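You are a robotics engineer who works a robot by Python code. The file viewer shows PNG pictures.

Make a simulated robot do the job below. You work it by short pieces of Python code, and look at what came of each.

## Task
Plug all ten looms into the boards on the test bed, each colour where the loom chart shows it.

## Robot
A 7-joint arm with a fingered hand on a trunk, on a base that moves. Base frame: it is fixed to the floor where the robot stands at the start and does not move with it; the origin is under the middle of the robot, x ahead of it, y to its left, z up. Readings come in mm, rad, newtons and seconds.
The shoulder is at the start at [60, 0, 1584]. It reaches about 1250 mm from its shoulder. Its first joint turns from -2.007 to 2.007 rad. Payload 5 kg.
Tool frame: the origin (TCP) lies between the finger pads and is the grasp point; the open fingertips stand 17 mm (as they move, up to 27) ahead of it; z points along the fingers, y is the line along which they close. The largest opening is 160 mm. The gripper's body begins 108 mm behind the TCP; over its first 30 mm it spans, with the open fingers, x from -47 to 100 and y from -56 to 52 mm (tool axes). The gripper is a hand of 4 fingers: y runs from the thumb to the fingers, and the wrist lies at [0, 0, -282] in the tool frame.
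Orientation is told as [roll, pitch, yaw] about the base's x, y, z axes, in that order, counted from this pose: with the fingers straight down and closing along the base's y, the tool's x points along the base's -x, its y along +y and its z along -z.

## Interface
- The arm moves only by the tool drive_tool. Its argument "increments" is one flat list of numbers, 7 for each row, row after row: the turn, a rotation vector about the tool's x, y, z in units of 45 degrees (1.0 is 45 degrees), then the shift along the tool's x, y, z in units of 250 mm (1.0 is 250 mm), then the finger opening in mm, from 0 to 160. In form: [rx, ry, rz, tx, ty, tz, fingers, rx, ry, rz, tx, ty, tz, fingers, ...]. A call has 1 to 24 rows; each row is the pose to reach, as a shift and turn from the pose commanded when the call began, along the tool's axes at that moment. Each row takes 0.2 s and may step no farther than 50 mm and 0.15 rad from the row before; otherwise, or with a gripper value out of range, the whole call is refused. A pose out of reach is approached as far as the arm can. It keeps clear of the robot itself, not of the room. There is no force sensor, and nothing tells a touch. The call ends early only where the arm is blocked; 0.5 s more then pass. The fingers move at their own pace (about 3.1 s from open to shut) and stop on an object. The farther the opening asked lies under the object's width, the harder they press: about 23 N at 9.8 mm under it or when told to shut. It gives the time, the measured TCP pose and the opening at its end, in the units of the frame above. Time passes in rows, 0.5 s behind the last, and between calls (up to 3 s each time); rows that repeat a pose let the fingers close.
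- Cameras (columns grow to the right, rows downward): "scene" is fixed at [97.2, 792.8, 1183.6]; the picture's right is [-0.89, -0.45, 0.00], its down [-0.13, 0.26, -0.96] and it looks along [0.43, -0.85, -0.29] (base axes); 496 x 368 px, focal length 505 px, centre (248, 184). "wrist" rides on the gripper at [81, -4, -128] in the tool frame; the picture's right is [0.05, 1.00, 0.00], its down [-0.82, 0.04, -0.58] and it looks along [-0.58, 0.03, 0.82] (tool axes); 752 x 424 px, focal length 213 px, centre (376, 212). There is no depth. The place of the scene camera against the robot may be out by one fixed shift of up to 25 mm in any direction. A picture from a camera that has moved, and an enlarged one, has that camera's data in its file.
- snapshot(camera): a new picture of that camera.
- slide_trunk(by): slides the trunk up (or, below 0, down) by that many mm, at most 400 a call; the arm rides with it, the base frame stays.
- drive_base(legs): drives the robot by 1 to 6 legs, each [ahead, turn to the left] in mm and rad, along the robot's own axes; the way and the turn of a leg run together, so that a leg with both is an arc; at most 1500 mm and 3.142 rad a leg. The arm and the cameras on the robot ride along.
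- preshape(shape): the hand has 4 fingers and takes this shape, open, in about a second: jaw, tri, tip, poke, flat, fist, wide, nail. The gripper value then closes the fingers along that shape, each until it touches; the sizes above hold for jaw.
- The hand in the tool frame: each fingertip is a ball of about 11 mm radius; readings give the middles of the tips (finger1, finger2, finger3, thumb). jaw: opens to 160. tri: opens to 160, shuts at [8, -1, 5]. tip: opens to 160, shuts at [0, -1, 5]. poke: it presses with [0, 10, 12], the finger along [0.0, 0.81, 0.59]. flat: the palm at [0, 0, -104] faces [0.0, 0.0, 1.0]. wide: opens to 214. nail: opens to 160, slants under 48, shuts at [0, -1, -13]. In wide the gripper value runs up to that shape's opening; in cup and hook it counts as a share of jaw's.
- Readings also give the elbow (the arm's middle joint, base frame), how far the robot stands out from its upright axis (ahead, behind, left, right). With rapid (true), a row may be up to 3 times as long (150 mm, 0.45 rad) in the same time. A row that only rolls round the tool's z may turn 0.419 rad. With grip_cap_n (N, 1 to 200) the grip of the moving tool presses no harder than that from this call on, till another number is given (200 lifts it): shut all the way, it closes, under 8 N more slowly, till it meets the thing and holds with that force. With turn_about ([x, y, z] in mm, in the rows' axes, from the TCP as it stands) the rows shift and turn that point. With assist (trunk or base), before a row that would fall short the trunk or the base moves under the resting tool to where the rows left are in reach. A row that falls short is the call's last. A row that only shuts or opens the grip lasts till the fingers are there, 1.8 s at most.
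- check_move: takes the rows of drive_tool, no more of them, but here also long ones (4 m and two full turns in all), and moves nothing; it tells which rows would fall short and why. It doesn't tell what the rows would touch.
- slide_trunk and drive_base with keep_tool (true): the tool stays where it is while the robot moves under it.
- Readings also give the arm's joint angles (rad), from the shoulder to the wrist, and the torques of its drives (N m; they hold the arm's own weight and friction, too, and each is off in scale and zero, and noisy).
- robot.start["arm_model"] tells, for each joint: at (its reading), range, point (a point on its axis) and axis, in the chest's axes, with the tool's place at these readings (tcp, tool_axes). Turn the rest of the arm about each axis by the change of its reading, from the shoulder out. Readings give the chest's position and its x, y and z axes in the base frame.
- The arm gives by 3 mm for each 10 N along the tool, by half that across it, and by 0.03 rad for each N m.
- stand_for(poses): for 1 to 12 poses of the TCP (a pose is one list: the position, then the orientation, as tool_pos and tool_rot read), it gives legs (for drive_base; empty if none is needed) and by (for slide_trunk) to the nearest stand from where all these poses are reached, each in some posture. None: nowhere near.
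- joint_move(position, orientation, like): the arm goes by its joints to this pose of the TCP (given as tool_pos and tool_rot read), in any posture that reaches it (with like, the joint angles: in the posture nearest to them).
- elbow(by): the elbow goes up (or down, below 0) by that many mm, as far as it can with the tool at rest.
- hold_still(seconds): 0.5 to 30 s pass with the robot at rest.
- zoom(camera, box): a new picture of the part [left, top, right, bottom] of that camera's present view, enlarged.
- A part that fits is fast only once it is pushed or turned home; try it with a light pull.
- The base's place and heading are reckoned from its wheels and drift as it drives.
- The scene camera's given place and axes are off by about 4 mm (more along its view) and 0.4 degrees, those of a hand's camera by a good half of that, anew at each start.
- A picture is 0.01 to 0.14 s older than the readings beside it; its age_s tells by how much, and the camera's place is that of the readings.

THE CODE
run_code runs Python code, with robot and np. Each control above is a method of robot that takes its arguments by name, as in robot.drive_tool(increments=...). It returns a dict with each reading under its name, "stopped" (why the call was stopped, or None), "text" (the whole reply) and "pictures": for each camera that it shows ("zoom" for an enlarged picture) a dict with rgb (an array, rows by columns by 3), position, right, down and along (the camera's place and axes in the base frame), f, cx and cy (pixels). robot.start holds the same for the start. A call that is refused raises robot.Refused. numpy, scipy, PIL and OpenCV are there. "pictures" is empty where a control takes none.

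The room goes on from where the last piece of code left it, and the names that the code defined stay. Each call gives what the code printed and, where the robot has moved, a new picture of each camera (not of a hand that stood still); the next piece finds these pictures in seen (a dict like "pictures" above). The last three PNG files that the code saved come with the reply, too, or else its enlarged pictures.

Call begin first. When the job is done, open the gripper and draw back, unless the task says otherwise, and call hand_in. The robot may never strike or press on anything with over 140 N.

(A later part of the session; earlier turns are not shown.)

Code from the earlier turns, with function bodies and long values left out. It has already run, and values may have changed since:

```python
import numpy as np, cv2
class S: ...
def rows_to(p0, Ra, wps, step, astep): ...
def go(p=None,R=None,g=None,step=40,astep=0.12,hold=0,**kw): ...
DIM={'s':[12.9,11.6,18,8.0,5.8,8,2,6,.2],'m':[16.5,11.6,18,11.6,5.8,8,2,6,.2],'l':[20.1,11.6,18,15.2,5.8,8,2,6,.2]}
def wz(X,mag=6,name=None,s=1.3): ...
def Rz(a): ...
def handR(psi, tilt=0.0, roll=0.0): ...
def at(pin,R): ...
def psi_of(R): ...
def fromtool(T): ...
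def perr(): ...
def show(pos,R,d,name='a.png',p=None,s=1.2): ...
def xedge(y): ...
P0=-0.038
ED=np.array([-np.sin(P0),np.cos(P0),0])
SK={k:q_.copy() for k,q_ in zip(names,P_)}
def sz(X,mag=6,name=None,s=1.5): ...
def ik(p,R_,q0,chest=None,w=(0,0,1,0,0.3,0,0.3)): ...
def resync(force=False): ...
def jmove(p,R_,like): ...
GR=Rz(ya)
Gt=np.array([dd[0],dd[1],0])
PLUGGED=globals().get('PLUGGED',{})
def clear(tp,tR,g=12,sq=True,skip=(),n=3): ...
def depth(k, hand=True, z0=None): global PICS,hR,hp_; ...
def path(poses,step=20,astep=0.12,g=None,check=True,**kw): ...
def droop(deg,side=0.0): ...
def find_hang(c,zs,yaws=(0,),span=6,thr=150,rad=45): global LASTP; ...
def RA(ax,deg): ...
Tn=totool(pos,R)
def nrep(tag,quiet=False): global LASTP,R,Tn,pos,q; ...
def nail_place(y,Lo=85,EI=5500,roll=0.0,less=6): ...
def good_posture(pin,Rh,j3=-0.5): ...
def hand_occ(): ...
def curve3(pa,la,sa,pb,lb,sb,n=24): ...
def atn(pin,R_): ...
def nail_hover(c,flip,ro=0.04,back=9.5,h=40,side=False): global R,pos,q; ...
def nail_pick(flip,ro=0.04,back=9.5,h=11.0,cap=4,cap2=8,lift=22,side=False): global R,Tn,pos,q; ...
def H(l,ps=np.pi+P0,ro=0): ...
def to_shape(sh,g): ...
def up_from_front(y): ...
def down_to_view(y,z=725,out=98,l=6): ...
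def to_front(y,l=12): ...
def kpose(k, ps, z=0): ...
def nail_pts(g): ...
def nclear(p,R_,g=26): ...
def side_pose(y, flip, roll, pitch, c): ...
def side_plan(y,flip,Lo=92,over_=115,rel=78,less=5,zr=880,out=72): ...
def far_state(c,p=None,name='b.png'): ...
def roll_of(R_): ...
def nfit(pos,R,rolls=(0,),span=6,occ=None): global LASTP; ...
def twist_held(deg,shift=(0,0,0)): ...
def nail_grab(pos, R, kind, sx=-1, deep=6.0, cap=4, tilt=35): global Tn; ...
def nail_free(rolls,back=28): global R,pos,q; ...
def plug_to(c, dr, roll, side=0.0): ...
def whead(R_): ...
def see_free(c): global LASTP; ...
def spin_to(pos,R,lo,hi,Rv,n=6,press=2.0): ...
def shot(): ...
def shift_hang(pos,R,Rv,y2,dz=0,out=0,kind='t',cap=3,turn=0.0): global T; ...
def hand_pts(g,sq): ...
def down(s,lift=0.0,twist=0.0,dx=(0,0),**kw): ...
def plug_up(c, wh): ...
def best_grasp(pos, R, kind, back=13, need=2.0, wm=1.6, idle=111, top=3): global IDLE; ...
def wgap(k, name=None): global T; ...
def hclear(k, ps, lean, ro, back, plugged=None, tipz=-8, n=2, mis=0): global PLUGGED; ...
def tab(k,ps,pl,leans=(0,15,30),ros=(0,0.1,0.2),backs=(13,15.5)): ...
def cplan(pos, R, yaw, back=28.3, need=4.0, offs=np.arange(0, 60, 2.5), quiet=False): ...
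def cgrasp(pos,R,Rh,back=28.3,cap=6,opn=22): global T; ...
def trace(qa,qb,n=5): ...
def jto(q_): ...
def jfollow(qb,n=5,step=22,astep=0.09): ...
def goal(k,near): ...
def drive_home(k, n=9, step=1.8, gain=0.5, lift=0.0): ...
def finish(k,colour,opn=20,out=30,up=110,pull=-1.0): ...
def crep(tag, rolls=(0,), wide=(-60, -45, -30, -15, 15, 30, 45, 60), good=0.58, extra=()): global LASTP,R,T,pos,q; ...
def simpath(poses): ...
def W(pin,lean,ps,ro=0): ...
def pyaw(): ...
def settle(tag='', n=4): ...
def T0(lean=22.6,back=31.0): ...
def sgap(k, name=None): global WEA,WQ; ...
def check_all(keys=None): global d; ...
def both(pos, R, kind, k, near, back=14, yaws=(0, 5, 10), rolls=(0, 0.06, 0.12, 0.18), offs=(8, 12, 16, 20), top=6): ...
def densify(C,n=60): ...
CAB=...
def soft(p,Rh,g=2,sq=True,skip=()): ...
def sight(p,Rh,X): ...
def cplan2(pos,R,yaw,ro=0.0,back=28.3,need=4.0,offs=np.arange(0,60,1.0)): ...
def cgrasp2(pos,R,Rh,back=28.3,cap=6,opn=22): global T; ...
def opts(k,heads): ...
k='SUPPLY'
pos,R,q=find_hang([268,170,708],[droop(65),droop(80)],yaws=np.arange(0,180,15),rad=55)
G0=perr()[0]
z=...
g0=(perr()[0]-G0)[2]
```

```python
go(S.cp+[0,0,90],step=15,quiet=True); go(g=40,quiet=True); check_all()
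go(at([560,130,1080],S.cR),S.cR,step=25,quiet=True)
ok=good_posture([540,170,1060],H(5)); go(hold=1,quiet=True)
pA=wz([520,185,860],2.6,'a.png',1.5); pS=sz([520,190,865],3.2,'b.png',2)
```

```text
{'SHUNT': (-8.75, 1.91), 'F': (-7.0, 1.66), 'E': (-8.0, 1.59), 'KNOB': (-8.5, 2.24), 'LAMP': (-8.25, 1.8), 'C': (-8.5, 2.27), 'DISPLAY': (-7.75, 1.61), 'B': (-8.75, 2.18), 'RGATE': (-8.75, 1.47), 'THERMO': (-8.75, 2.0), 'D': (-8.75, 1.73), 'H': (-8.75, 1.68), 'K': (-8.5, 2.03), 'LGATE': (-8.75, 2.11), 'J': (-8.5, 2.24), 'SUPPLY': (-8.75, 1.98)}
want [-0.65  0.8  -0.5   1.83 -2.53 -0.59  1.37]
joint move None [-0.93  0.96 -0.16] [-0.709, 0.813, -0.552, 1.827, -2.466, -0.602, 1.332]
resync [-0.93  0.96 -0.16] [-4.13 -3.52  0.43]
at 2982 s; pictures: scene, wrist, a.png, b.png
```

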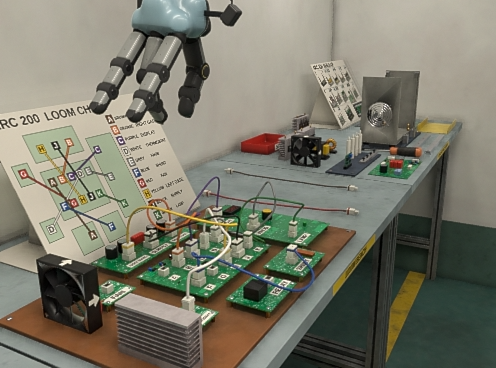

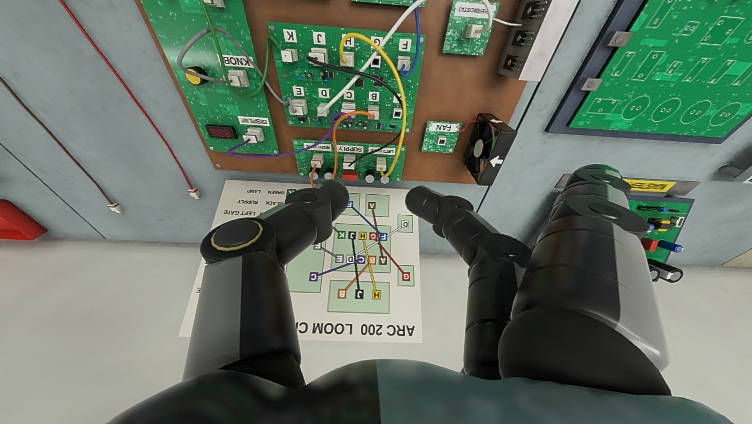

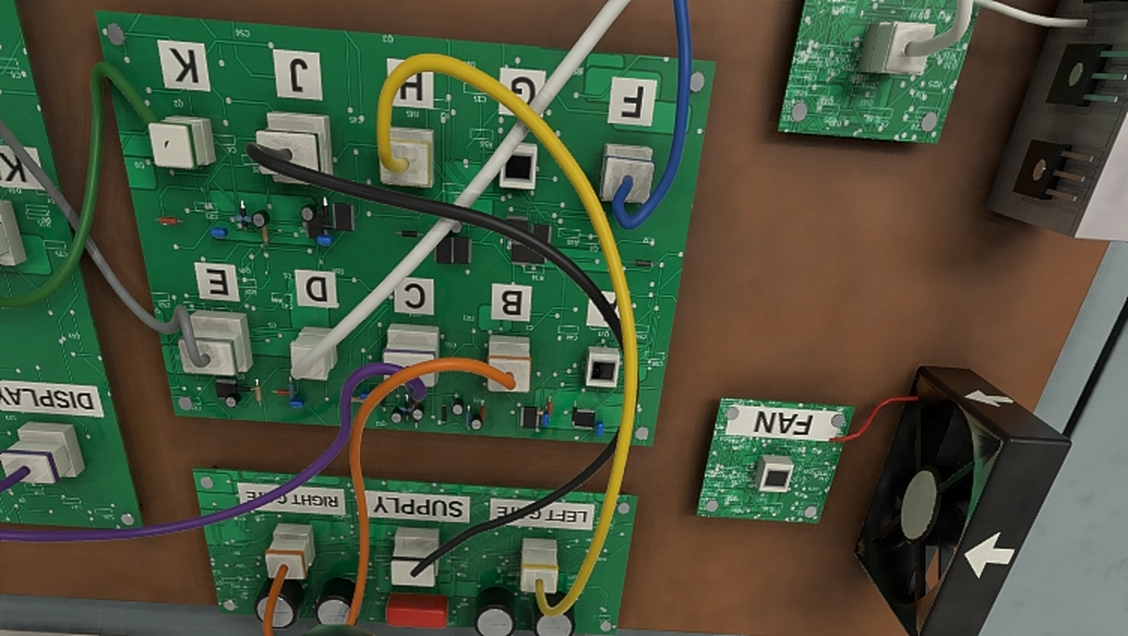

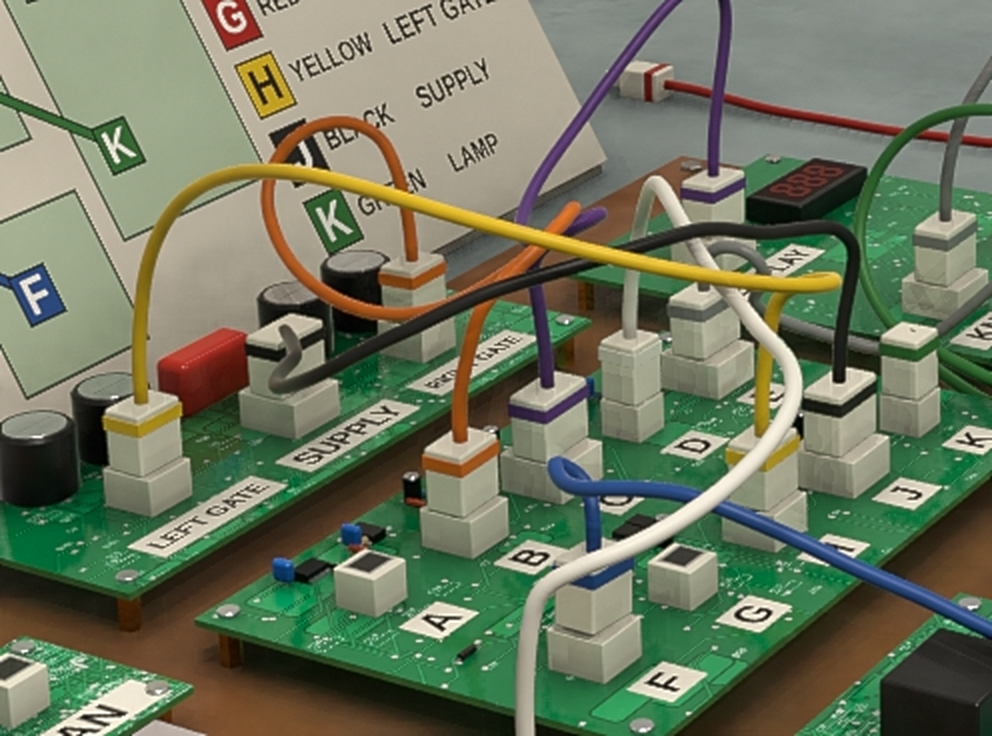

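```python
bA=[(288,156),(255,150),(275,167),(350,188),(440,208),(520,235),(580,278),(615,325),(630,380),(615,445),(570,485),(500,522),(450,545),(415,573)]
bS=[(840,380),(850,290),(848,245),(820,228),(740,230),(660,240),(570,265),(480,298),(400,335),(330,370),(285,387),(277,378),(293,355),(288,330)]
CB=curve3(pA,bA,1.5,pS,bS,2,n=14); print(CB.round(0).tolist())
yA=[(403,165),(385,150),(385,100),(405,66),(445,67),(510,100),(565,160),(605,230),(628,320),(630,410),(615,500),(590,580),(560,610),(540,585)]
yS=[(762,432),(765,360),(775,305),(805,282),(835,280),(800,286),(720,280),(620,260),(500,225),(380,188),(280,172),(215,185),(160,240),(143,320),(140,400)]
CY=curve3(pA,yA,1.5,pS,yS,2,n=14); print(CY.round(0).tolist())
wA=[(305,368),(310,358),(360,310),(420,250),(480,185),(540,108),(600,30),(622,0)]
wS=[(630,340),(635,250),(645,195),(660,182),(690,240),(740,300),(785,355),(790,410),(750,470)]
CW=curve3(pA,wA,1.5,pS,wS,2,n=10); print(CW.round(0).tolist())
oA=[(512,385),(490,368),(440,364),(390,382),(362,420),(355,480),(363,560),(357,620)]
oS=[(460,438),(462,370),(478,310),(520,255),(575,207),(540,255),(470,298),(390,315),(320,295),(275,240)]
CO=curve3(pA,oA,1.5,pS,oS,2,n=8); print(CO.round(0).tolist())
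uA=[(627,180),(618,205),(630,225),(660,195),(680,120),(683,0)]
uS=[(593,545),(592,490),(570,465),(555,470),(575,488),(660,490),(740,515),(840,560)]
CU=curve3(pA,uA,1.5,pS,uS,2,n=8); print(CU.round(0).tolist())
```

```text
length 343 gap mean 0.4 max 2.4
[[478.0, 89.0, 832.0], [474.0, 90.0, 857.0], [478.0, 99.0, 878.0], [481.0, 123.0, 886.0], [485.0, 149.0, 892.0], [492.0, 174.0, 896.0], [508.0, 194.0, 892.0], [529.0, 206.0, 882.0], [551.0, 209.0, 869.0], [572.0, 203.0, 855.0], [590.0, 185.0, 847.0], [604.0, 164.0, 843.0], [618.0, 142.0, 836.0], [636.0, 123.0, 830.0]]
length 344 gap mean 0.4 max 1.6
[[479.0, 128.0, 832.0], [477.0, 131.0, 858.0], [461.0, 129.0, 877.0], [453.0, 150.0, 884.0], [464.0, 173.0, 891.0], [482.0, 190.0, 900.0], [505.0, 201.0, 907.0], [530.0, 204.0, 913.0], [557.0, 203.0, 914.0], [583.0, 201.0, 910.0], [606.0, 196.0, 898.0], [624.0, 189.0, 881.0], [636.0, 184.0, 858.0], [641.0, 181.0, 832.0]]
length 226 gap mean 0.8 max 6.6
[[547.0, 83.0, 829.0], [540.0, 89.0, 852.0], [534.0, 95.0, 876.0], [519.0, 110.0, 888.0], [504.0, 129.0, 893.0], [488.0, 147.0, 887.0], [470.0, 165.0, 887.0], [452.0, 182.0, 889.0], [436.0, 195.0, 882.0], [439.0, 199.0, 858.0]]
length 251 gap mean 0.5 max 5.3
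[[550.0, 166.0, 832.0], [541.0, 167.0, 867.0], [528.0, 148.0, 889.0], [542.0, 119.0, 878.0], [566.0, 106.0, 855.0], [597.0, 100.0, 837.0], [631.0, 98.0, 828.0], [658.0, 96.0, 843.0]]
length 104 gap mean 2.4 max 22.7
[[483.0, 206.0, 832.0], [486.0, 202.0, 845.0], [491.0, 210.0, 851.0], [479.0, 217.0, 852.0], [465.0, 219.0, 854.0], [451.0, 216.0, 856.0], [436.0, 216.0, 853.0], [426.0, 212.0, 843.0]]
at 2982 s; pictures: none, as the robot has not moved
```

```python
CAB['black']=densify(CB,80); CAB['yellow']=densify(CY,80); CAB['white']=densify(np.r_[CW[:8],[[432,215,888],[428,250,880],[440,285,858],[446,293,830]]],80)
CAB['orange']=densify(np.r_[CO,[[660,85,875],[645,68,885],[637,61,860],[637,61,830]]],80); CAB['blue']=densify(np.r_[CU,[[390,208,828],[345,180,805],[325,140,800],[345,95,812],[380,72,826]]],80)
for kk,pl in (('G',[]),('FAN',['G']),('RELAY',['G','FAN']),('A',['G','FAN','RELAY'])):
    for ps in (0,90,180,270):
        for back in (14,16,29):
            best=[]
            for lean in (5,15):
                for ro in (0,0.1,0.2):
                    c=hclear(kk,ps,lean,ro,back,plugged=pl); best.append((c[0][0],lean,ro,c))
            best.sort(key=lambda r:-r[0]); print(kk,ps,back,best[0][1:],'|',best[1][:3],best[2][:3])
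```

```text
G 0 14 (5, 0, [(-2.7, 'f2', 'Hplug'), (-1.3, 'th', 'Fplug')]) | (-3.2, 5, 0.1) (-3.4, 15, 0.1)
G 0 16 (5, 0, [(-1.4, 'f2', 'Hplug'), (-0.4, 'th', 'Fplug')]) | (-1.7, 15, 0) (-2.2, 5, 0.1)
G 0 29 (5, 0, [(9.7, 'th', 'Fplug'), (11.2, 'f2', 'Hplug')]) | (9.7, 15, 0) (9.0, 5, 0.1)
G 90 14 (5, 0.2, [(5.0, 'f2nail', 'parts1'), (7.3, 'thnail', 'main')]) | (4.7, 15, 0.2) (4.0, 5, 0.1)
G 90 16 (5, 0.2, [(6.9, 'f2nail', 'parts1'), (9.3, 'thnail', 'main')]) | (6.6, 15, 0.2) (5.8, 5, 0.1)
G 90 29 (5, 0.2, [(19.7, 'f2nail', 'parts1'), (20.9, 'th', 'Fplug')]) | (19.4, 15, 0.2) (18.9, 5, 0.1)
G 180 14 (5, 0, [(-2.7, 'f2', 'Fplug'), (-1.3, 'th', 'Hplug')]) | (-2.9, 15, 0) (-3.2, 5, 0.1)
G 180 16 (5, 0, [(-1.4, 'f2', 'Fplug'), (-0.3, 'th', 'Hplug')]) | (-1.6, 15, 0) (-2.2, 5, 0.1)
G 180 29 (5, 0, [(9.8, 'th', 'Hplug'), (11.2, 'f2', 'Fplug')]) | (9.8, 15, 0) (9.1, 5, 0.1)
G 270 14 (5, 0.1, [(-0.3, 'thnail', 'parts1'), (3.2, 'idle-30', 'cube')]) | (-0.8, 15, 0.1) (-1.2, 15, 0)
G 270 16 (5, 0.1, [(1.7, 'thnail', 'parts1'), (5.2, 'idle-30', 'cube')]) | (1.2, 15, 0.1) (0.8, 15, 0)
G 270 29 (5, 0.1, [(15.3, 'thnail', 'parts1'), (18.2, 'idle-30', 'cube')]) | (14.8, 15, 0.1) (14.0, 5, 0.2)
FAN 0 14 (5, 0, [(-12.8, 'th', 'fan'), (2.9, 'idle+30', 'LGATEplug')]) | (-13.5, 15, 0) (-18.6, 15, 0.1)
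FAN 0 16 (5, 0, [(-11.3, 'th', 'fan'), (2.9, 'idle+30', 'LGATEplug')]) | (-12.6, 15, 0) (-17.6, 5, 0.1)
FAN 0 29 (5, 0, [(0.7, 'th', 'fan'), (5.1, 'idle+30', 'LGATEplug')]) | (-0.3, 15, 0) (-5.9, 5, 0.1)
FAN 90 14 (5, 0, [(11.6, 'f2nail', 'fanb'), (13.0, 'idle+30', 'fan')]) | (9.8, 5, 0.1) (7.8, 5, 0.2)
FAN 90 16 (5, 0, [(13.6, 'f2nail', 'fanb'), (13.7, 'idle+30', 'fan')]) | (11.8, 5, 0.1) (9.8, 5, 0.2)
FAN 90 29 (5, 0, [(20.2, 'idle+30', 'fan'), (26.6, 'f2nail', 'fanb')]) | (19.8, 5, 0.2) (19.7, 5, 0.1)
FAN 180 14 (15, 0, [(-20.1, 'idle+30', 'fan'), (11.3, 'f2nail', 'fanb')]) | (-21.1, 15, 0.1) (-21.6, 5, 0.2)
FAN 180 16 (15, 0, [(-20.1, 'idle+30', 'fan'), (13.3, 'f2nail', 'fanb')]) | (-21.1, 15, 0.1) (-21.3, 5, 0.2)
FAN 180 29 (5, 0.2, [(-15.7, 'idle+30', 'fan'), (23.6, 'thnail', 'fanb')]) | (-17.2, 5, 0.1) (-17.6, 15, 0.2)
FAN 270 14 (5, 0, [(11.6, 'f2nail', 'fanb'), (22.2, 'idle-30', 'sink')]) | (11.3, 15, 0) (9.8, 5, 0.1)
FAN 270 16 (5, 0, [(13.6, 'f2nail', 'fanb'), (22.2, 'idle-30', 'sink')]) | (13.3, 15, 0) (11.8, 5, 0.1)
FAN 270 29 (15, 0.1, [(23.5, 'idle-30', 'sink'), (24.6, 'thnail', 'fanb')]) | (23.4, 5, 0.2) (23.1, 15, 0)
RELAY 0 14 (5, 0, [(-2.0, 'th', 'cube'), (10.6, 'idle+30', 'shuntb')]) | (-2.0, 15, 0) (-3.2, 5, 0.1)
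RELAY 0 16 (5, 0, [(-1.1, 'th', 'cube'), (12.6, 'idle+30', 'shuntb')]) | (-1.1, 15, 0) (-2.2, 5, 0.1)
RELAY 0 29 (5, 0.1, [(9.7, 'th', 'cube'), (18.6, 'idle+30', 'SHUNTplug')]) | (9.7, 15, 0.1) (9.3, 5, 0)
RELAY 90 14 (5, 0.2, [(5.3, 'idle+30', 'Fplug'), (5.6, 'idle-30', 'Hplug')]) | (2.8, 15, 0.2) (0.0, 15, 0.1)
RELAY 90 16 (5, 0.2, [(6.7, 'idle+30', 'Fplug'), (7.6, 'idle-30', 'Hplug')]) | (3.9, 15, 0.2) (0.6, 15, 0.1)
RELAY 90 29 (5, 0.2, [(17.9, 'idle+30', 'Fplug'), (18.6, 'idle+30', 'Gplug')]) | (13.8, 15, 0.2) (9.6, 5, 0.1)
RELAY 180 14 (5, 0.2, [(2.1, 'f2', 'cube'), (6.8, 'thnail', 'relayb')]) | (2.1, 15, 0.2) (0.6, 5, 0.1)
RELAY 180 16 (5, 0.2, [(3.3, 'f2', 'cube'), (8.8, 'thnail', 'relayb')]) | (3.3, 15, 0.2) (1.9, 5, 0.1)
RELAY 180 29 (15, 0.2, [(14.4, 'f2', 'cube'), (22.2, 'thnail', 'relayb')]) | (14.3, 5, 0.2) (13.6, 15, 0.1)
RELAY 270 14 (5, 0, [(10.7, 'f2nail', 'relayb'), (15.0, 'th', 'cube')]) | (10.4, 15, 0) (8.9, 5, 0.1)
RELAY 270 16 (5, 0, [(12.7, 'f2nail', 'relayb'), (15.3, 'th', 'cube')]) | (12.4, 15, 0) (10.9, 5, 0.1)
RELAY 270 29 (5, 0, [(20.2, 'th', 'cube'), (25.7, 'f2nail', 'relayb')]) | (19.5, 5, 0.1) (19.2, 15, 0)
A 0 14 (5, 0.2, [(2.0, 'f2', 'Bplug'), (7.5, 'thnail', 'main')]) | (1.8, 15, 0.2) (-0.3, 5, 0.1)
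A 0 16 (5, 0.2, [(3.1, 'f2', 'Bplug'), (9.5, 'thnail', 'main')]) | (3.0, 15, 0.2) (1.1, 5, 0.1)
A 0 29 (5, 0.2, [(13.7, 'f2', 'Bplug'), (18.9, 'thnail', 'parts2')]) | (13.6, 15, 0.2) (12.6, 5, 0.1)
A 90 14 (5, 0.2, [(5.0, 'f2nail', 'parts2'), (5.6, 'idle-30', 'LGATEplug')]) | (4.7, 15, 0.2) (1.3, 15, 0.1)
A 90 16 (5, 0.2, [(7.0, 'f2nail', 'parts2'), (7.6, 'idle-30', 'LGATEplug')]) | (6.7, 15, 0.2) (3.3, 15, 0.1)
A 90 29 (5, 0.2, [(19.7, 'f2nail', 'parts2'), (20.6, 'idle-30', 'LGATEplug')]) | (19.4, 15, 0.2) (16.3, 15, 0.1)
A 180 14 (5, 0.1, [(-3.2, 'th', 'Bplug'), (-1.6, 'idle-30', 'FANplug')]) | (-3.4, 15, 0.1) (-3.5, 15, 0)
A 180 16 (5, 0.1, [(-2.2, 'th', 'Bplug'), (0.1, 'idle-30', 'FANplug')]) | (-2.3, 15, 0.1) (-2.4, 15, 0)
A 180 29 (5, 0.1, [(9.1, 'th', 'Bplug'), (12.2, 'idle-30', 'FANplug')]) | (9.0, 15, 0.1) (8.4, 15, 0)
A 270 14 (5, 0, [(2.1, 'thnail', 'parts2'), (4.5, 'idle+30', 'Gplug')]) | (1.6, 15, 0) (0.1, 5, 0.1)
A 270 16 (5, 0, [(4.1, 'thnail', 'parts2'), (5.6, 'idle+30', 'Gplug')]) | (2.7, 15, 0) (2.1, 5, 0.1)
A 270 29 (5, 0.1, [(15.5, 'thnail', 'parts2'), (16.5, 'idle+30', 'Gplug')]) | (14.1, 5, 0.2) (14.0, 15, 0.1)
at 2982 s; pictures: none, as the robot has not moved
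```

```python
for ps in list(range(-90,40,8))+list(range(150,270,10)):
    o=[]
    for lean in (7,18):
        Rh=handR(np.radians(ps)+P0,-np.radians(lean),-0.015); p=at(SK['G']+[0,0,29],Rh); o.append(clear(p,Rh,1,True,skip=('G',),n=1)[0])
    print(ps,o,sight(p+[0,0,10],Rh,SK['G']))
```

```text
-90 [(8.3, 'idle-30', 'cube'), (10.7, 'idle+30', 'RELAY')] [(4, 'black'), (6, 'yellow')]
-82 [(8.3, 'idle-30', 'cube'), (14.0, 'idle-30', 'cube')] [(13, 'yellow'), (20, 'black')]
-74 [(13.4, 'idle-30', 'cube'), (16.5, 'thnail', 'parts1')] [(19, 'yellow'), (33, 'black')]
-66 [(16.9, 'thnail', 'parts1'), (16.4, 'thnail', 'Fplug')] [(21, 'white'), (25, 'yellow')]
-58 [(15.5, 'th', 'Fplug'), (14.1, 'thnail', 'Fplug')] [(2, 'white'), (29, 'yellow')]
-50 [(13.8, 'thnail', 'Fplug'), (12.3, 'thnail', 'Fplug')] [(17, 'white'), (21, 'purple')]
-42 [(12.3, 'thnail', 'Fplug'), (11.1, 'thnail', 'Fplug')] [(17, 'purple'), (23, 'orange')]
-34 [(11.4, 'thnail', 'Fplug'), (9.3, 'idle+30', 'Jplug')] [(6, 'orange'), (25, 'purple')]
-26 [(2.1, 'idle+30', 'Jplug'), (-0.4, 'idle+30', 'Jplug')] [(8, 'orange'), (37, 'purple')]
-18 [(-0.4, 'idle+30', 'Jplug'), (-3.1, 'idle+30', 'Jplug')] [(14, 'orange'), (43, 'yellow')]
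-10 [(1.1, 'idle+30', 'Jplug'), (-1.3, 'idle+30', 'Jplug')] [(4, 'orange'), (44, 'yellow')]
-2 [(9.9, 'th', 'Fplug'), (8.4, 'idle+30', 'parts1')] [(6, 'orange'), (44, 'yellow')]
6 [(9.1, 'idle-30', 'Jplug'), (8.4, 'idle+30', 'parts1')] [(16, 'orange'), (44, 'blue')]
14 [(0.3, 'idle+30', 'Dplug'), (-0.0, 'idle+30', 'Dplug')] [(27, 'orange'), (43, 'blue')]
22 [(-5.8, 'idle+30', 'Dplug'), (-11.3, 'idle+30', 'Dplug')] [(18, 'yellow'), (38, 'orange')]
30 [(-3.1, 'idle+30', 'Dplug'), (-5.8, 'idle+30', 'Dplug')] [(17, 'yellow'), (23, 'black')]
38 [(0.3, 'idle+30', 'Cplug'), (-2.4, 'idle+30', 'Cplug')] [(7, 'black'), (33, 'blue')]
150 [(11.1, 'thnail', 'Hplug'), (10.4, 'thnail', 'Hplug')] [(23, 'white'), (39, 'blue')]
160 [(10.6, 'th', 'Hplug'), (10.4, 'thnail', 'Hplug')] [(37, 'white'), (42, 'blue')]
170 [(10.1, 'th', 'Hplug'), (10.1, 'th', 'Hplug')] [(44, 'blue'), (45, 'yellow')]
180 [(9.9, 'th', 'Hplug'), (9.9, 'th', 'Hplug')] [(44, 'yellow'), (45, 'blue')]
190 [(10.0, 'th', 'Hplug'), (10.0, 'th', 'Hplug')] [(43, 'yellow'), (45, 'blue')]
200 [(10.5, 'th', 'Hplug'), (10.4, 'th', 'Hplug')] [(38, 'yellow'), (45, 'blue')]
210 [(11.3, 'th', 'Hplug'), (9.4, 'idle+30', 'cube')] [(33, 'yellow'), (44, 'blue')]
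220 [(1.6, 'idle+30', 'cube'), (-3.2, 'idle+30', 'cube')] [(28, 'yellow'), (45, 'blue')]
230 [(1.0, 'idle+30', 'cube'), (-4.6, 'idle+30', 'cube')] [(21, 'yellow'), (47, 'blue')]
240 [(1.0, 'idle+30', 'cube'), (-4.6, 'idle+30', 'cube')] [(14, 'yellow'), (46, 'blue')]
250 [(6.6, 'idle+30', 'cube'), (2.3, 'idle+30', 'cube')] [(9, 'yellow'), (34, 'black')]
260 [(8.3, 'idle-30', 'cube'), (7.2, 'idle+30', 'RELAY')] [(3, 'yellow'), (15, 'black')]
at 2982 s; pictures: none, as the robot has not moved
```

```python
k='G'; d=np.array(DIM['s'],float)
Rf=handR(P0,0,0.04)
RP=[W([480,0,1060],3,215),W([430,-150,1040],2,270),W([400,-240,1000],0,325),W([380,-257,940],0,358,0.04)]
simpath(RP); path(RP,step=25,astep=0.12)
to_shape('nail',d[0]+10)
nail_hover([360,-258],True,0.04); show(pos,R,d); print(S.r['joint angles'])
```

```text
[ 480.    0. 1060.] [-0.41  0.72 -0.53  2.02 -2.4  -0.56  0.3 ] 
   [ 430. -150. 1040.] [-0.12  0.73 -0.49  2.05 -2.42 -0.55 -0.91] 
   [ 400. -240. 1000.] [ 0.08  0.79 -0.42  2.04 -2.42 -0.46 -2.02] 
   [ 380. -257.  940.] [ 0.16  0.88 -0.35  2.05 -2.34 -0.32 -2.7 ] 
flat [ 362.06 -263.54  785.88] heading -175.9 q 0.92
[0.344, 1.105, -0.113, 1.95, -2.482, -0.106, -2.621]
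at 2997 s; pictures: scene, wrist, a.png
```

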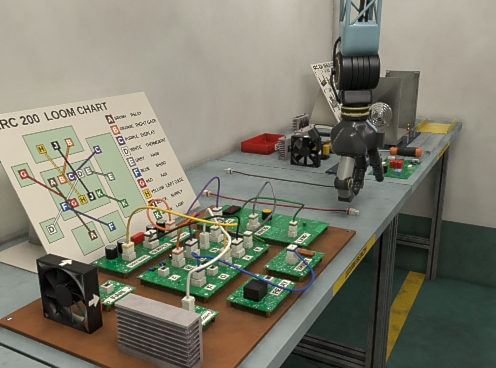

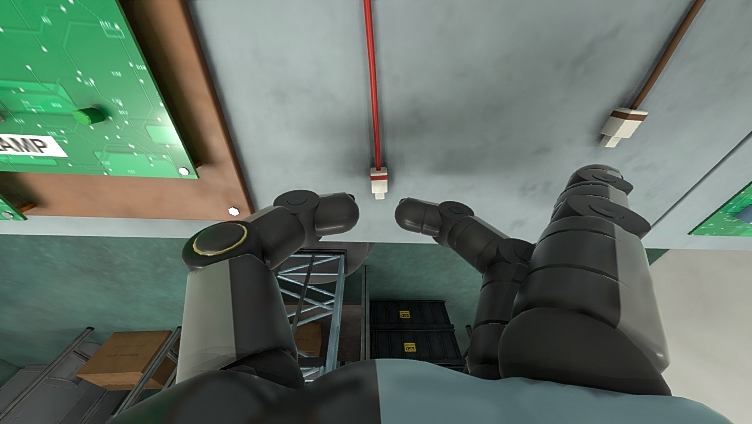

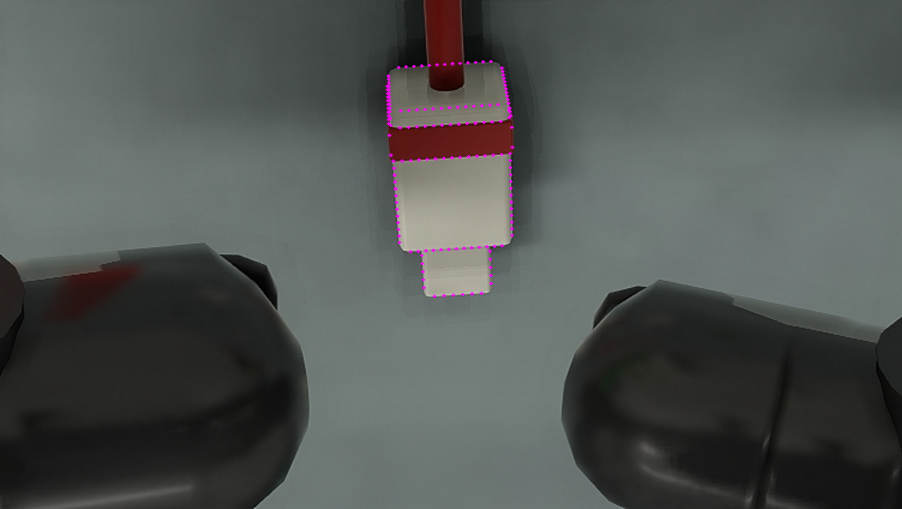

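```python
y=-330
Rpick=handR(psi_of(R)+np.pi,0,0.04); ppick=atn([371,-263,792],Rpick)
Rdrag=handR(P0,0,0.04); pdrag=atn([xedge(y)-62,y,815],Rdrag)
Rpl=RA(ED,-63)@Rdrag if (RA(ED,-63)@Rdrag)[0,2]>0 else RA(ED,63)@Rdrag; ppl=atn([232,y,700],Rpl); print(Rpl[:,2],Rpl[:,0])
qq=np.array([0.85,1.69,-0.31,1.9,-0.94,-1.58,1.41]); p0,R0_=ppl,Rpl
qq,e=ik(GR.T@(ppl-Gt),GR.T@Rpl,qq,w=(0.5,0.5,1,0.5,0.3,0.3,0.3)); print(qq.round(2),e)
for p,R_ in ((pdrag,Rdrag),(ppick,Rpick),(ppick+[0,0,120],Rpick)):
    for pp,Rq,_ in rows_to(p0,R0_,[(p,R_,0)],15,0.06):
        qq,e=ik(GR.T@(pp-Gt),GR.T@Rq,qq,w=(0.5,0.5,1,0.5,0.3,0.3,0.3))
    print(qq.round(2),round(e,2)); p0,R0_=p,R_
```

```text
[ 0.89 -0.07 -0.45] [ 0.45 -0.02  0.89]
[ 0.83  1.75 -0.27  1.88 -0.74 -1.64  1.41] 0.00016806839252949955
[ 0.54  1.13 -0.2   2.11 -0.95 -0.18  1.92] 0.0
[ 0.52  1.17  0.05  1.9  -1.01  0.09  2.  ] 0.0
[ 0.61  0.94  0.16  2.03 -0.8   0.22  1.76] 0.0
at 2997 s; pictures: none, as the robot has not moved
```

```python
go(S.cp+[0,0,170],step=25,quiet=True)
pt=atn([380,-263,980],Rpick); q2,e=ik(GR.T@(pt-Gt),GR.T@Rpick,np.array([0.6,0.8,0.1,2.1,-0.9,0.22,1.85]),w=(0.5,0.5,1,0.5,1,0.3,0.3)); print(q2.round(2),e)
jmove(pt,Rpick,q2)
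nail_hover([362,-263.5],True,0.04); show(pos,R,d); print(S.r['joint angles'])
```

```text
[ 0.71  0.83  0.29  2.06 -0.78  0.35  1.72] 0.0022217983242409155
joint move None [ 0.39 -0.75  0.05] [0.653, 0.822, 0.255, 2.056, -0.719, 0.342, 1.674]
flat [ 361.78 -265.02  783.59] heading -175.7 q 0.90
[0.49, 1.093, 0.047, 1.95, -0.742, 0.113, 1.845]
at 3009 s; pictures: scene, wrist, a.png
```

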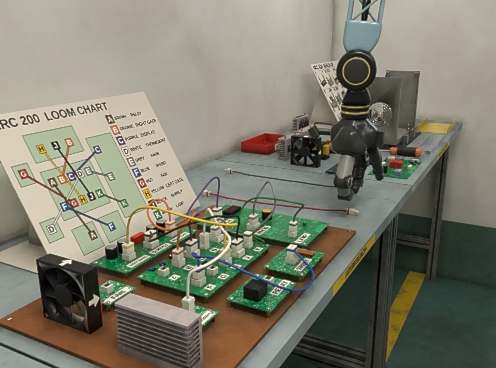

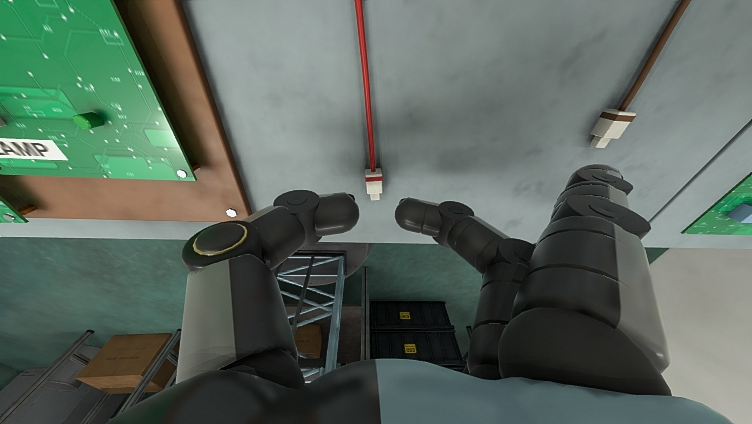

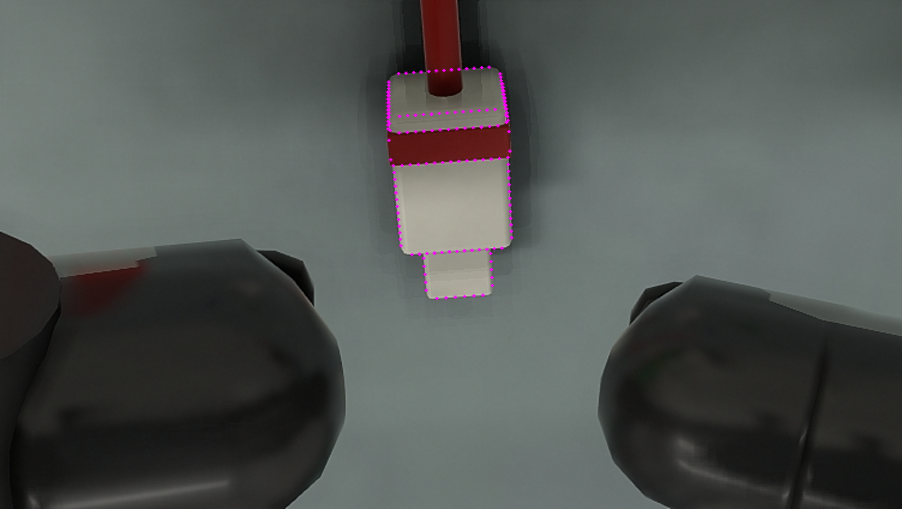

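```python
nail_pick(True,0.06,h=12); show(*fromtool(Tn),d); print(S.r['joint angles'])
```

```text
over [ 361.59 -264.38  784.14] -175.8 q 0.90
  over [ 362.82 -265.01  785.51] -175.3 q 0.87
  down give [0.67 0.62 2.29]
  shut 8.0 [[30.0, 107.9, -2.4], [-0.2, 13.4, -11.7], [-30.1, 106.0, -1.0], [0.3, -18.3, -13.9]] [0.77 0.42 2.19]
lifted g 7.4 pin [  7.74   0.06 -10.73] piv -179 q 0.74
[0.436, 1.127, -0.003, 1.936, -0.77, 0.066, 1.784]
at 3017 s; pictures: scene, wrist, a.png
```

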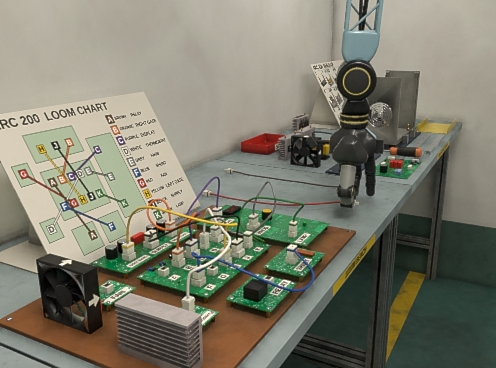

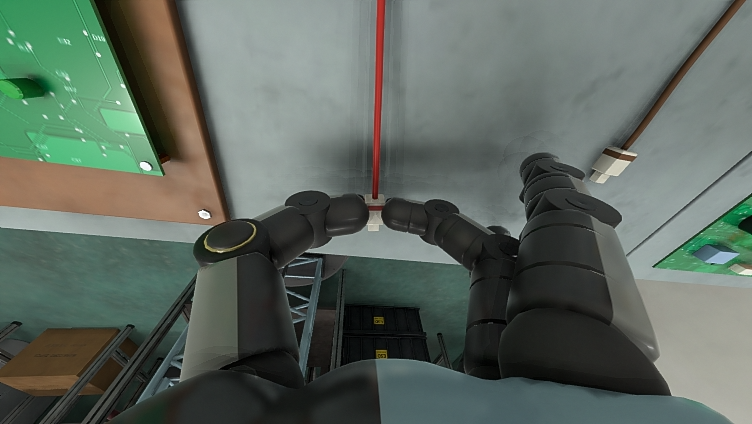

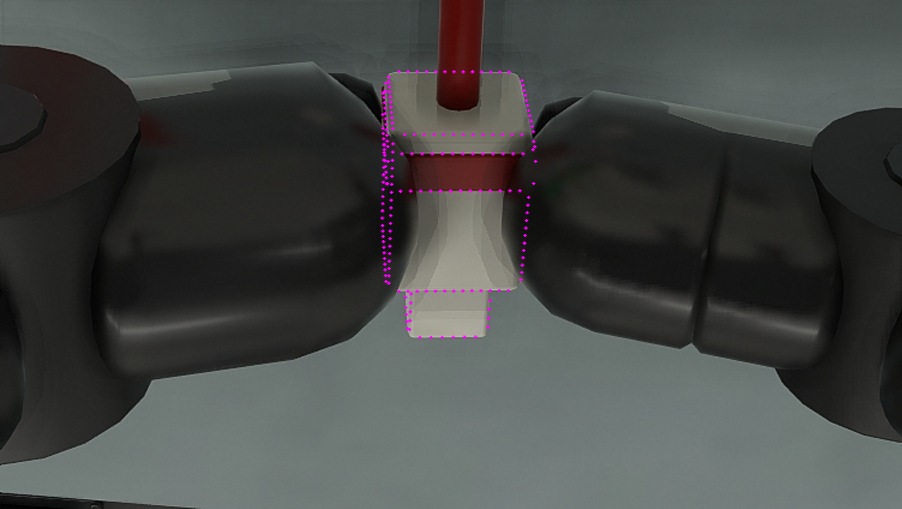

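```python
y=-272
Rh=handR(P0,0,0.06)
path([(atn([xedge(y)-62,y,815],Rh),Rh)],step=12,astep=0.05,allow=-30); nrep('dragged')
p_,n_=nail_place(y,Lo=95)
pos,R,q=find_hang(p_-9*n_,[n_,droop(55),droop(80)],yaws=np.arange(0,180,15))
show(pos,R,d); print(S.r['joint angles'],roll_of(R))
```

```text
dragged g 6.9 pin [  8.37   0.09 -11.  ] piv -179 q 0.79
natural [ 231.49 -271.72  689.47] 66 hand z [ 0.87 -0.09 -0.49] [(49.0, 'idle+30', 'bench')]
hang [ 230.73 -272.44  689.28] nose [-0.41  0.   -0.91] droop 66 width [-0.01  1.    0.01] q 0.94 from edge 64
[0.674, 1.789, -0.288, 2.049, -0.62, -1.796, 1.381] 177.35027705566822
at 3027 s; pictures: scene, wrist, a.png
```

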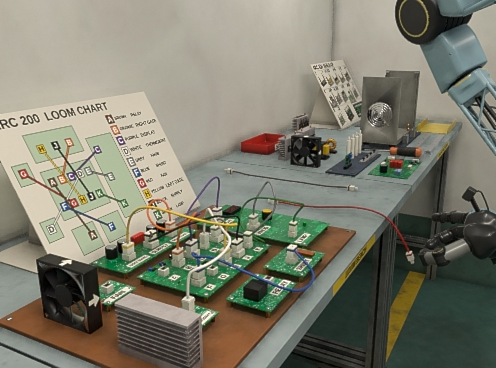

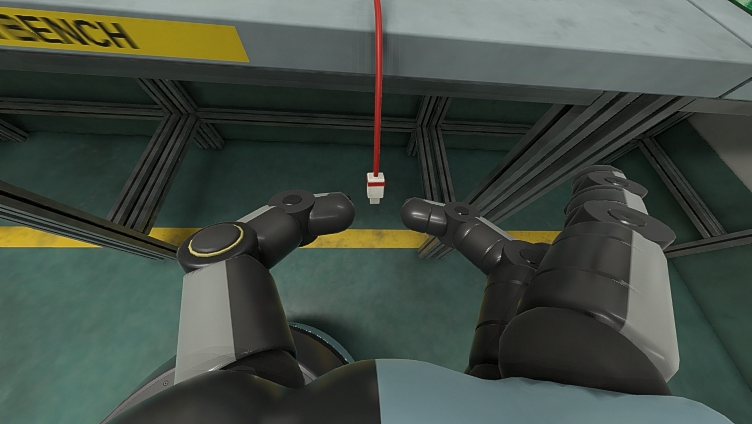

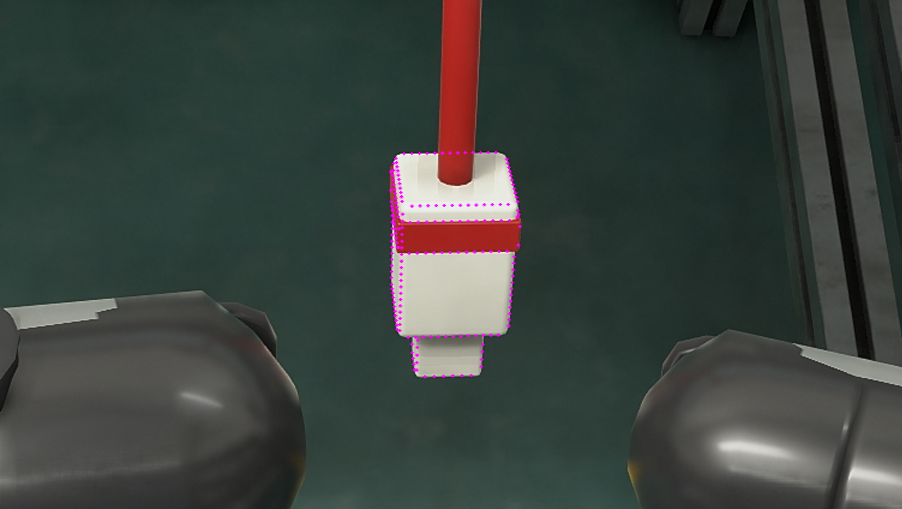

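```python
xe=xedge(y)
Ra=S.cR.copy(); p1=np.array([xe-140,y,790.])
Rb=W(p1,40,178)[1]
Rm=Rb@Rz(np.pi)
seq=[(at(p1,Rm),Rm)]+[(at(p1+[0,0,10*i],Rm@Rz(-a)),Rm@Rz(-a)) for i,a in enumerate((0.8,1.6,2.4,np.pi))]+[W([xe-150,y,850],14,178)]
simpath(seq)
seq2=[(at(p1,Rm),Rm)]+[(at(p1+[0,0,10*i],Rm@Rz(a)),Rm@Rz(a)) for i,a in enumerate((0.8,1.6,2.4,np.pi))]+[W([xe-150,y,850],14,178)]
simpath(seq2)
print([clear(p,R_,30,False,n=1) for p,R_ in seq]); print([clear(p,R_,30,False,n=1) for p,R_ in seq2])
```

```text
[ 154. -272.  790.] [ 0.68  1.49 -0.39  2.35 -0.73 -1.45  1.39] 
   [ 154. -272.  790.] [ 0.6   1.52 -0.43  2.35 -0.71 -1.51  0.66] 
   [ 154. -272.  800.] [ 0.52  1.54 -0.49  2.37 -0.69 -1.57 -0.07] 
   [ 154. -272.  810.] [ 0.44  1.57 -0.54  2.38 -0.67 -1.63 -0.8 ] 
   [ 154. -272.  820.] [ 0.36  1.6  -0.6   2.4  -0.65 -1.69 -1.46] 
   [ 144. -272.  850.] [ 0.19  1.3  -0.66  2.45 -0.85 -1.03 -1.23] 
   [ 154. -272.  790.] [ 0.68  1.49 -0.39  2.35 -0.73 -1.45  1.39] 
   [ 154. -272.  790.] [ 0.75  1.46 -0.34  2.35 -0.75 -1.39  2.13] 
   [ 154. -272.  800.] [ 0.82  1.42 -0.29  2.37 -0.77 -1.34  2.87] 
   [ 154. -272.  810.] [ 1.58  1.37  0.24  2.38 -0.68 -0.78  2.99] 
   [ 154. -272.  820.] [ 1.94  1.51  0.54  2.41 -0.16 -0.58  2.99] SHORT 7.7
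   [ 144. -272.  850.] [ 1.59  1.23  0.57  2.45  0.55 -0.6   2.87] 
[[(124.9, 'idle+30', 'bench')], [(106.1, 'idle+30', 'bench')], [(113.8, 'f2nail', 'bench')], [(119.5, 'f2nail', 'bench')], [(130.7, 'thnail', 'bench')], [(146.9, 'idle-30', 'bench')]]
[[(124.9, 'idle+30', 'bench')], [(111.3, 'thnail', 'bench')], [(110.1, 'thnail', 'bench')], [(116.7, 'thnail', 'bench')], [(130.7, 'thnail', 'bench')], [(146.9, 'idle-30', 'bench')]]
at 3027 s; pictures: none, as the robot has not moved
```

```python
path(seq,step=20,astep=0.14)
to_shape('tip',22)
path([W([xe-125,y,780],8,178),W([xe-98,y,725],6,178)],step=15); go(hold=2,quiet=True)
pos,R,q=nfit(pos,R,rolls=(0,),span=7,occ=hand_occ()); show(pos,R,d); print(R[:,1],S.r['joint angles'])
for yw in (-4,0,4,8): cplan2(pos,R,yw,0.05,back=28.0,need=4)
```

```text
plug [ 228.93 -271.1   689.9 ] nose [-0.4  -0.01 -0.92] roll 178 q 0.78
[-0.    1.   -0.01] [-0.122, 1.642, -0.714, 2.145, -0.859, -1.002, -0.745]
plan: yaw -4 off 21.0 (4.4, 'idle-30', 'bench') heading 175 z [-0.05  0.01 -1.  ]
plan: yaw 0 off 18.0 (5.2, 'idle-30', 'bench') heading 179 z [-0.1   0.04 -0.99]
plan: yaw 4 off 15.0 (5.3, 'idle-30', 'bench') heading 183 z [-0.16  0.06 -0.99]
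plan: yaw 8 off 12.0 (5.3, 'idle-30', 'bench') heading 186 z [-0.21  0.07 -0.98]
at 3043 s; pictures: scene, wrist, a.png
```

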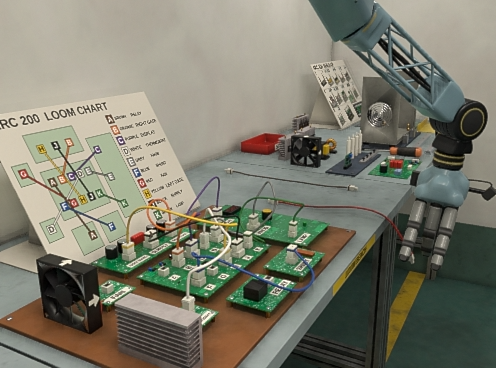

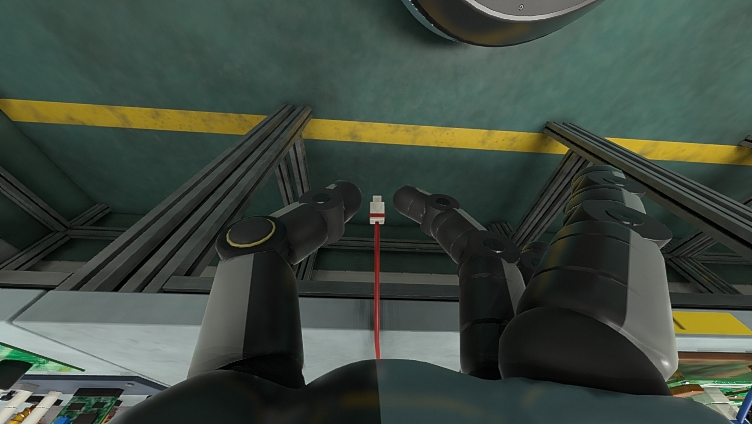

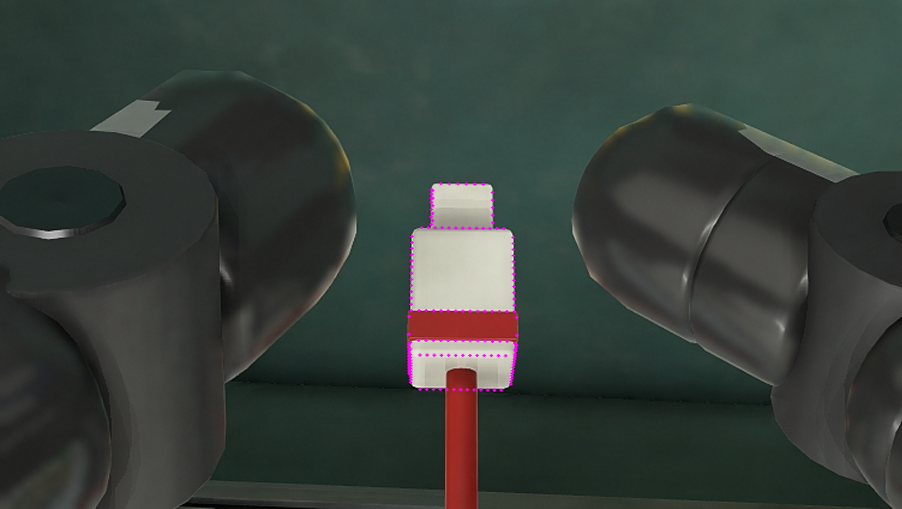

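```python
Rc=cplan2(pos,R,2,0.04,back=27.7,need=4)
cgrasp2(pos,R,Rc,back=27.7,cap=6); show(pos,R,d)
go(hold=3,grip_cap_n=11,quiet=True); crep('cap11'); show(pos,R,d,'b.png')
```

```text
plan: yaw 2 off 16.0 (4.9, 'idle-30', 'bench') heading 181 z [-0.14  0.04 -0.99]
plug [ 230.11 -271.51  689.85] nose [-0.41 -0.01 -0.91] width [ 0.    1.   -0.01] q 0.82
around [  0.04   0.03 -28.24] 0.81
closed g 0.1 pin [ -0.3    0.46 -29.43] lean 15.5 side 1.6 yaw -1.9 q 0.90 idle 99.5 105.2
cap11 g 0.1 pin [  0.05   0.42 -29.81] lean 15.6 side 2.1 yaw -2.4 q 0.89 idle 94.5 98.7
at 3052 s; pictures: scene, wrist, a.png, b.png
```

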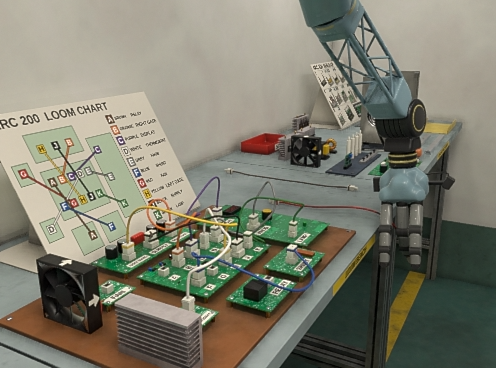

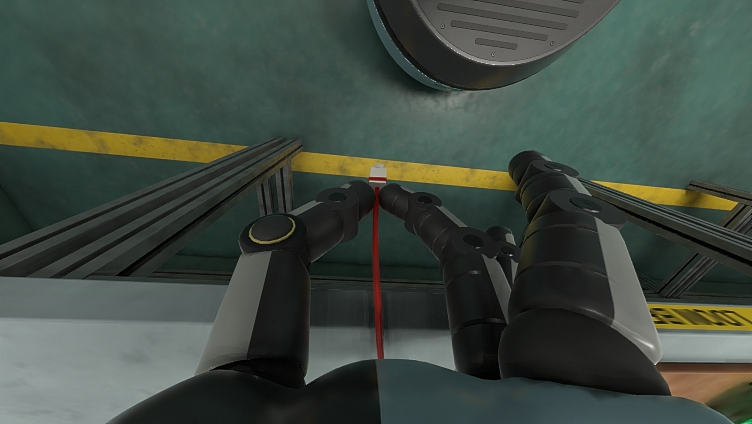

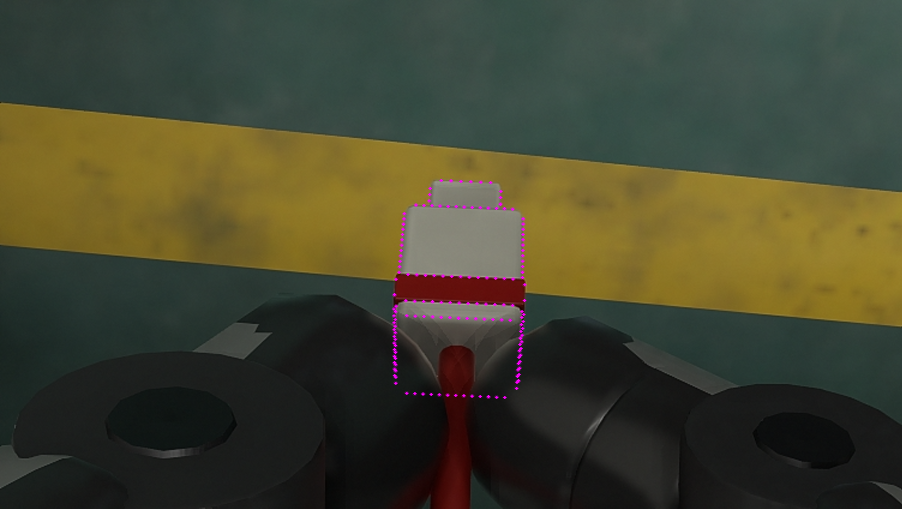

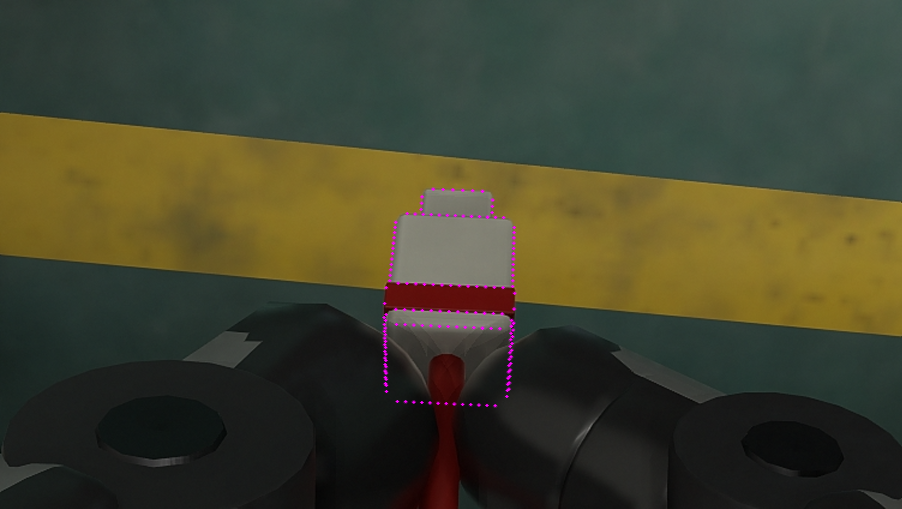

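```python
l0=12
RL=[W([216,y,770],6,181,0.03),W([240,y,900],8,181),W([340,y,1070],l0,181),W([380,y,1140],l0,184)]
RC=[W([360,-220,1160],l0,215),W([325,-140,1160],l0,250),W([305,-40,1160],l0,285),W([305,70,1150],l0,320),W([318,150,1120],l0,350),W([322,170,1080],l0,356)]
simpath(RL+RC+[W([325,172,940],l0,356),W([480,170,945],l0,356),W([482,167,842],l0,356)])
path(RL,step=13,astep=0.05); go(hold=3,quiet=True); crep('lifted',rolls=(0,10,-10)); print(S.r['joint angles']); show(pos,R,d)
```

```text
[ 216. -272.  770.] [-0.08  1.54 -0.75  2.18 -0.98 -1.   -0.76] 
   [ 240. -272.  900.] [-0.1   1.24 -0.84  2.33 -1.16 -0.91 -0.75] 
   [ 340. -272. 1070.] [-0.18  0.82 -0.93  2.27 -1.66 -0.73 -0.33] 
   [ 380. -272. 1140.] [-0.23  0.69 -0.96  2.18 -1.94 -0.74 -0.09] 
   [ 360. -220. 1160.] [-0.26  0.61 -0.96  2.22 -2.07 -0.8  -0.51] 
   [ 325. -140. 1160.] [-0.37  0.54 -0.93  2.3  -2.19 -0.81 -0.95] 
   [ 305.  -40. 1160.] [-0.56  0.49 -0.89  2.34 -2.32 -0.8  -1.24] 
   [ 305.   70. 1150.] [-0.79  0.52 -0.84  2.3  -2.4  -0.81 -1.5 ] 
   [ 318.  150. 1120.] [-0.93  0.63 -0.78  2.2  -2.42 -0.83 -1.79] 
   [ 322.  170. 1080.] [-0.95  0.73 -0.75  2.17 -2.34 -0.8  -1.91] 
   [325. 172. 940.] [-0.91  1.03 -0.68  2.11 -1.97 -0.75 -2.17] 
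   [480. 170. 945.] [-0.76  1.14 -0.71  1.72 -2.18 -0.93 -1.96] 
   [482. 167. 842.] [-0.73  1.32 -0.68  1.62 -2.05 -0.88 -2.02] 
lifted g 0.1 pin [  0.78   0.12 -30.32] lean 19.1 side 1.5 yaw 6.5 q 0.81 idle 94.5 95.3
[-0.41, 0.908, -1.223, 2.176, -1.773, -0.984, -0.169]
at 3062 s; pictures: scene, wrist, a.png
```

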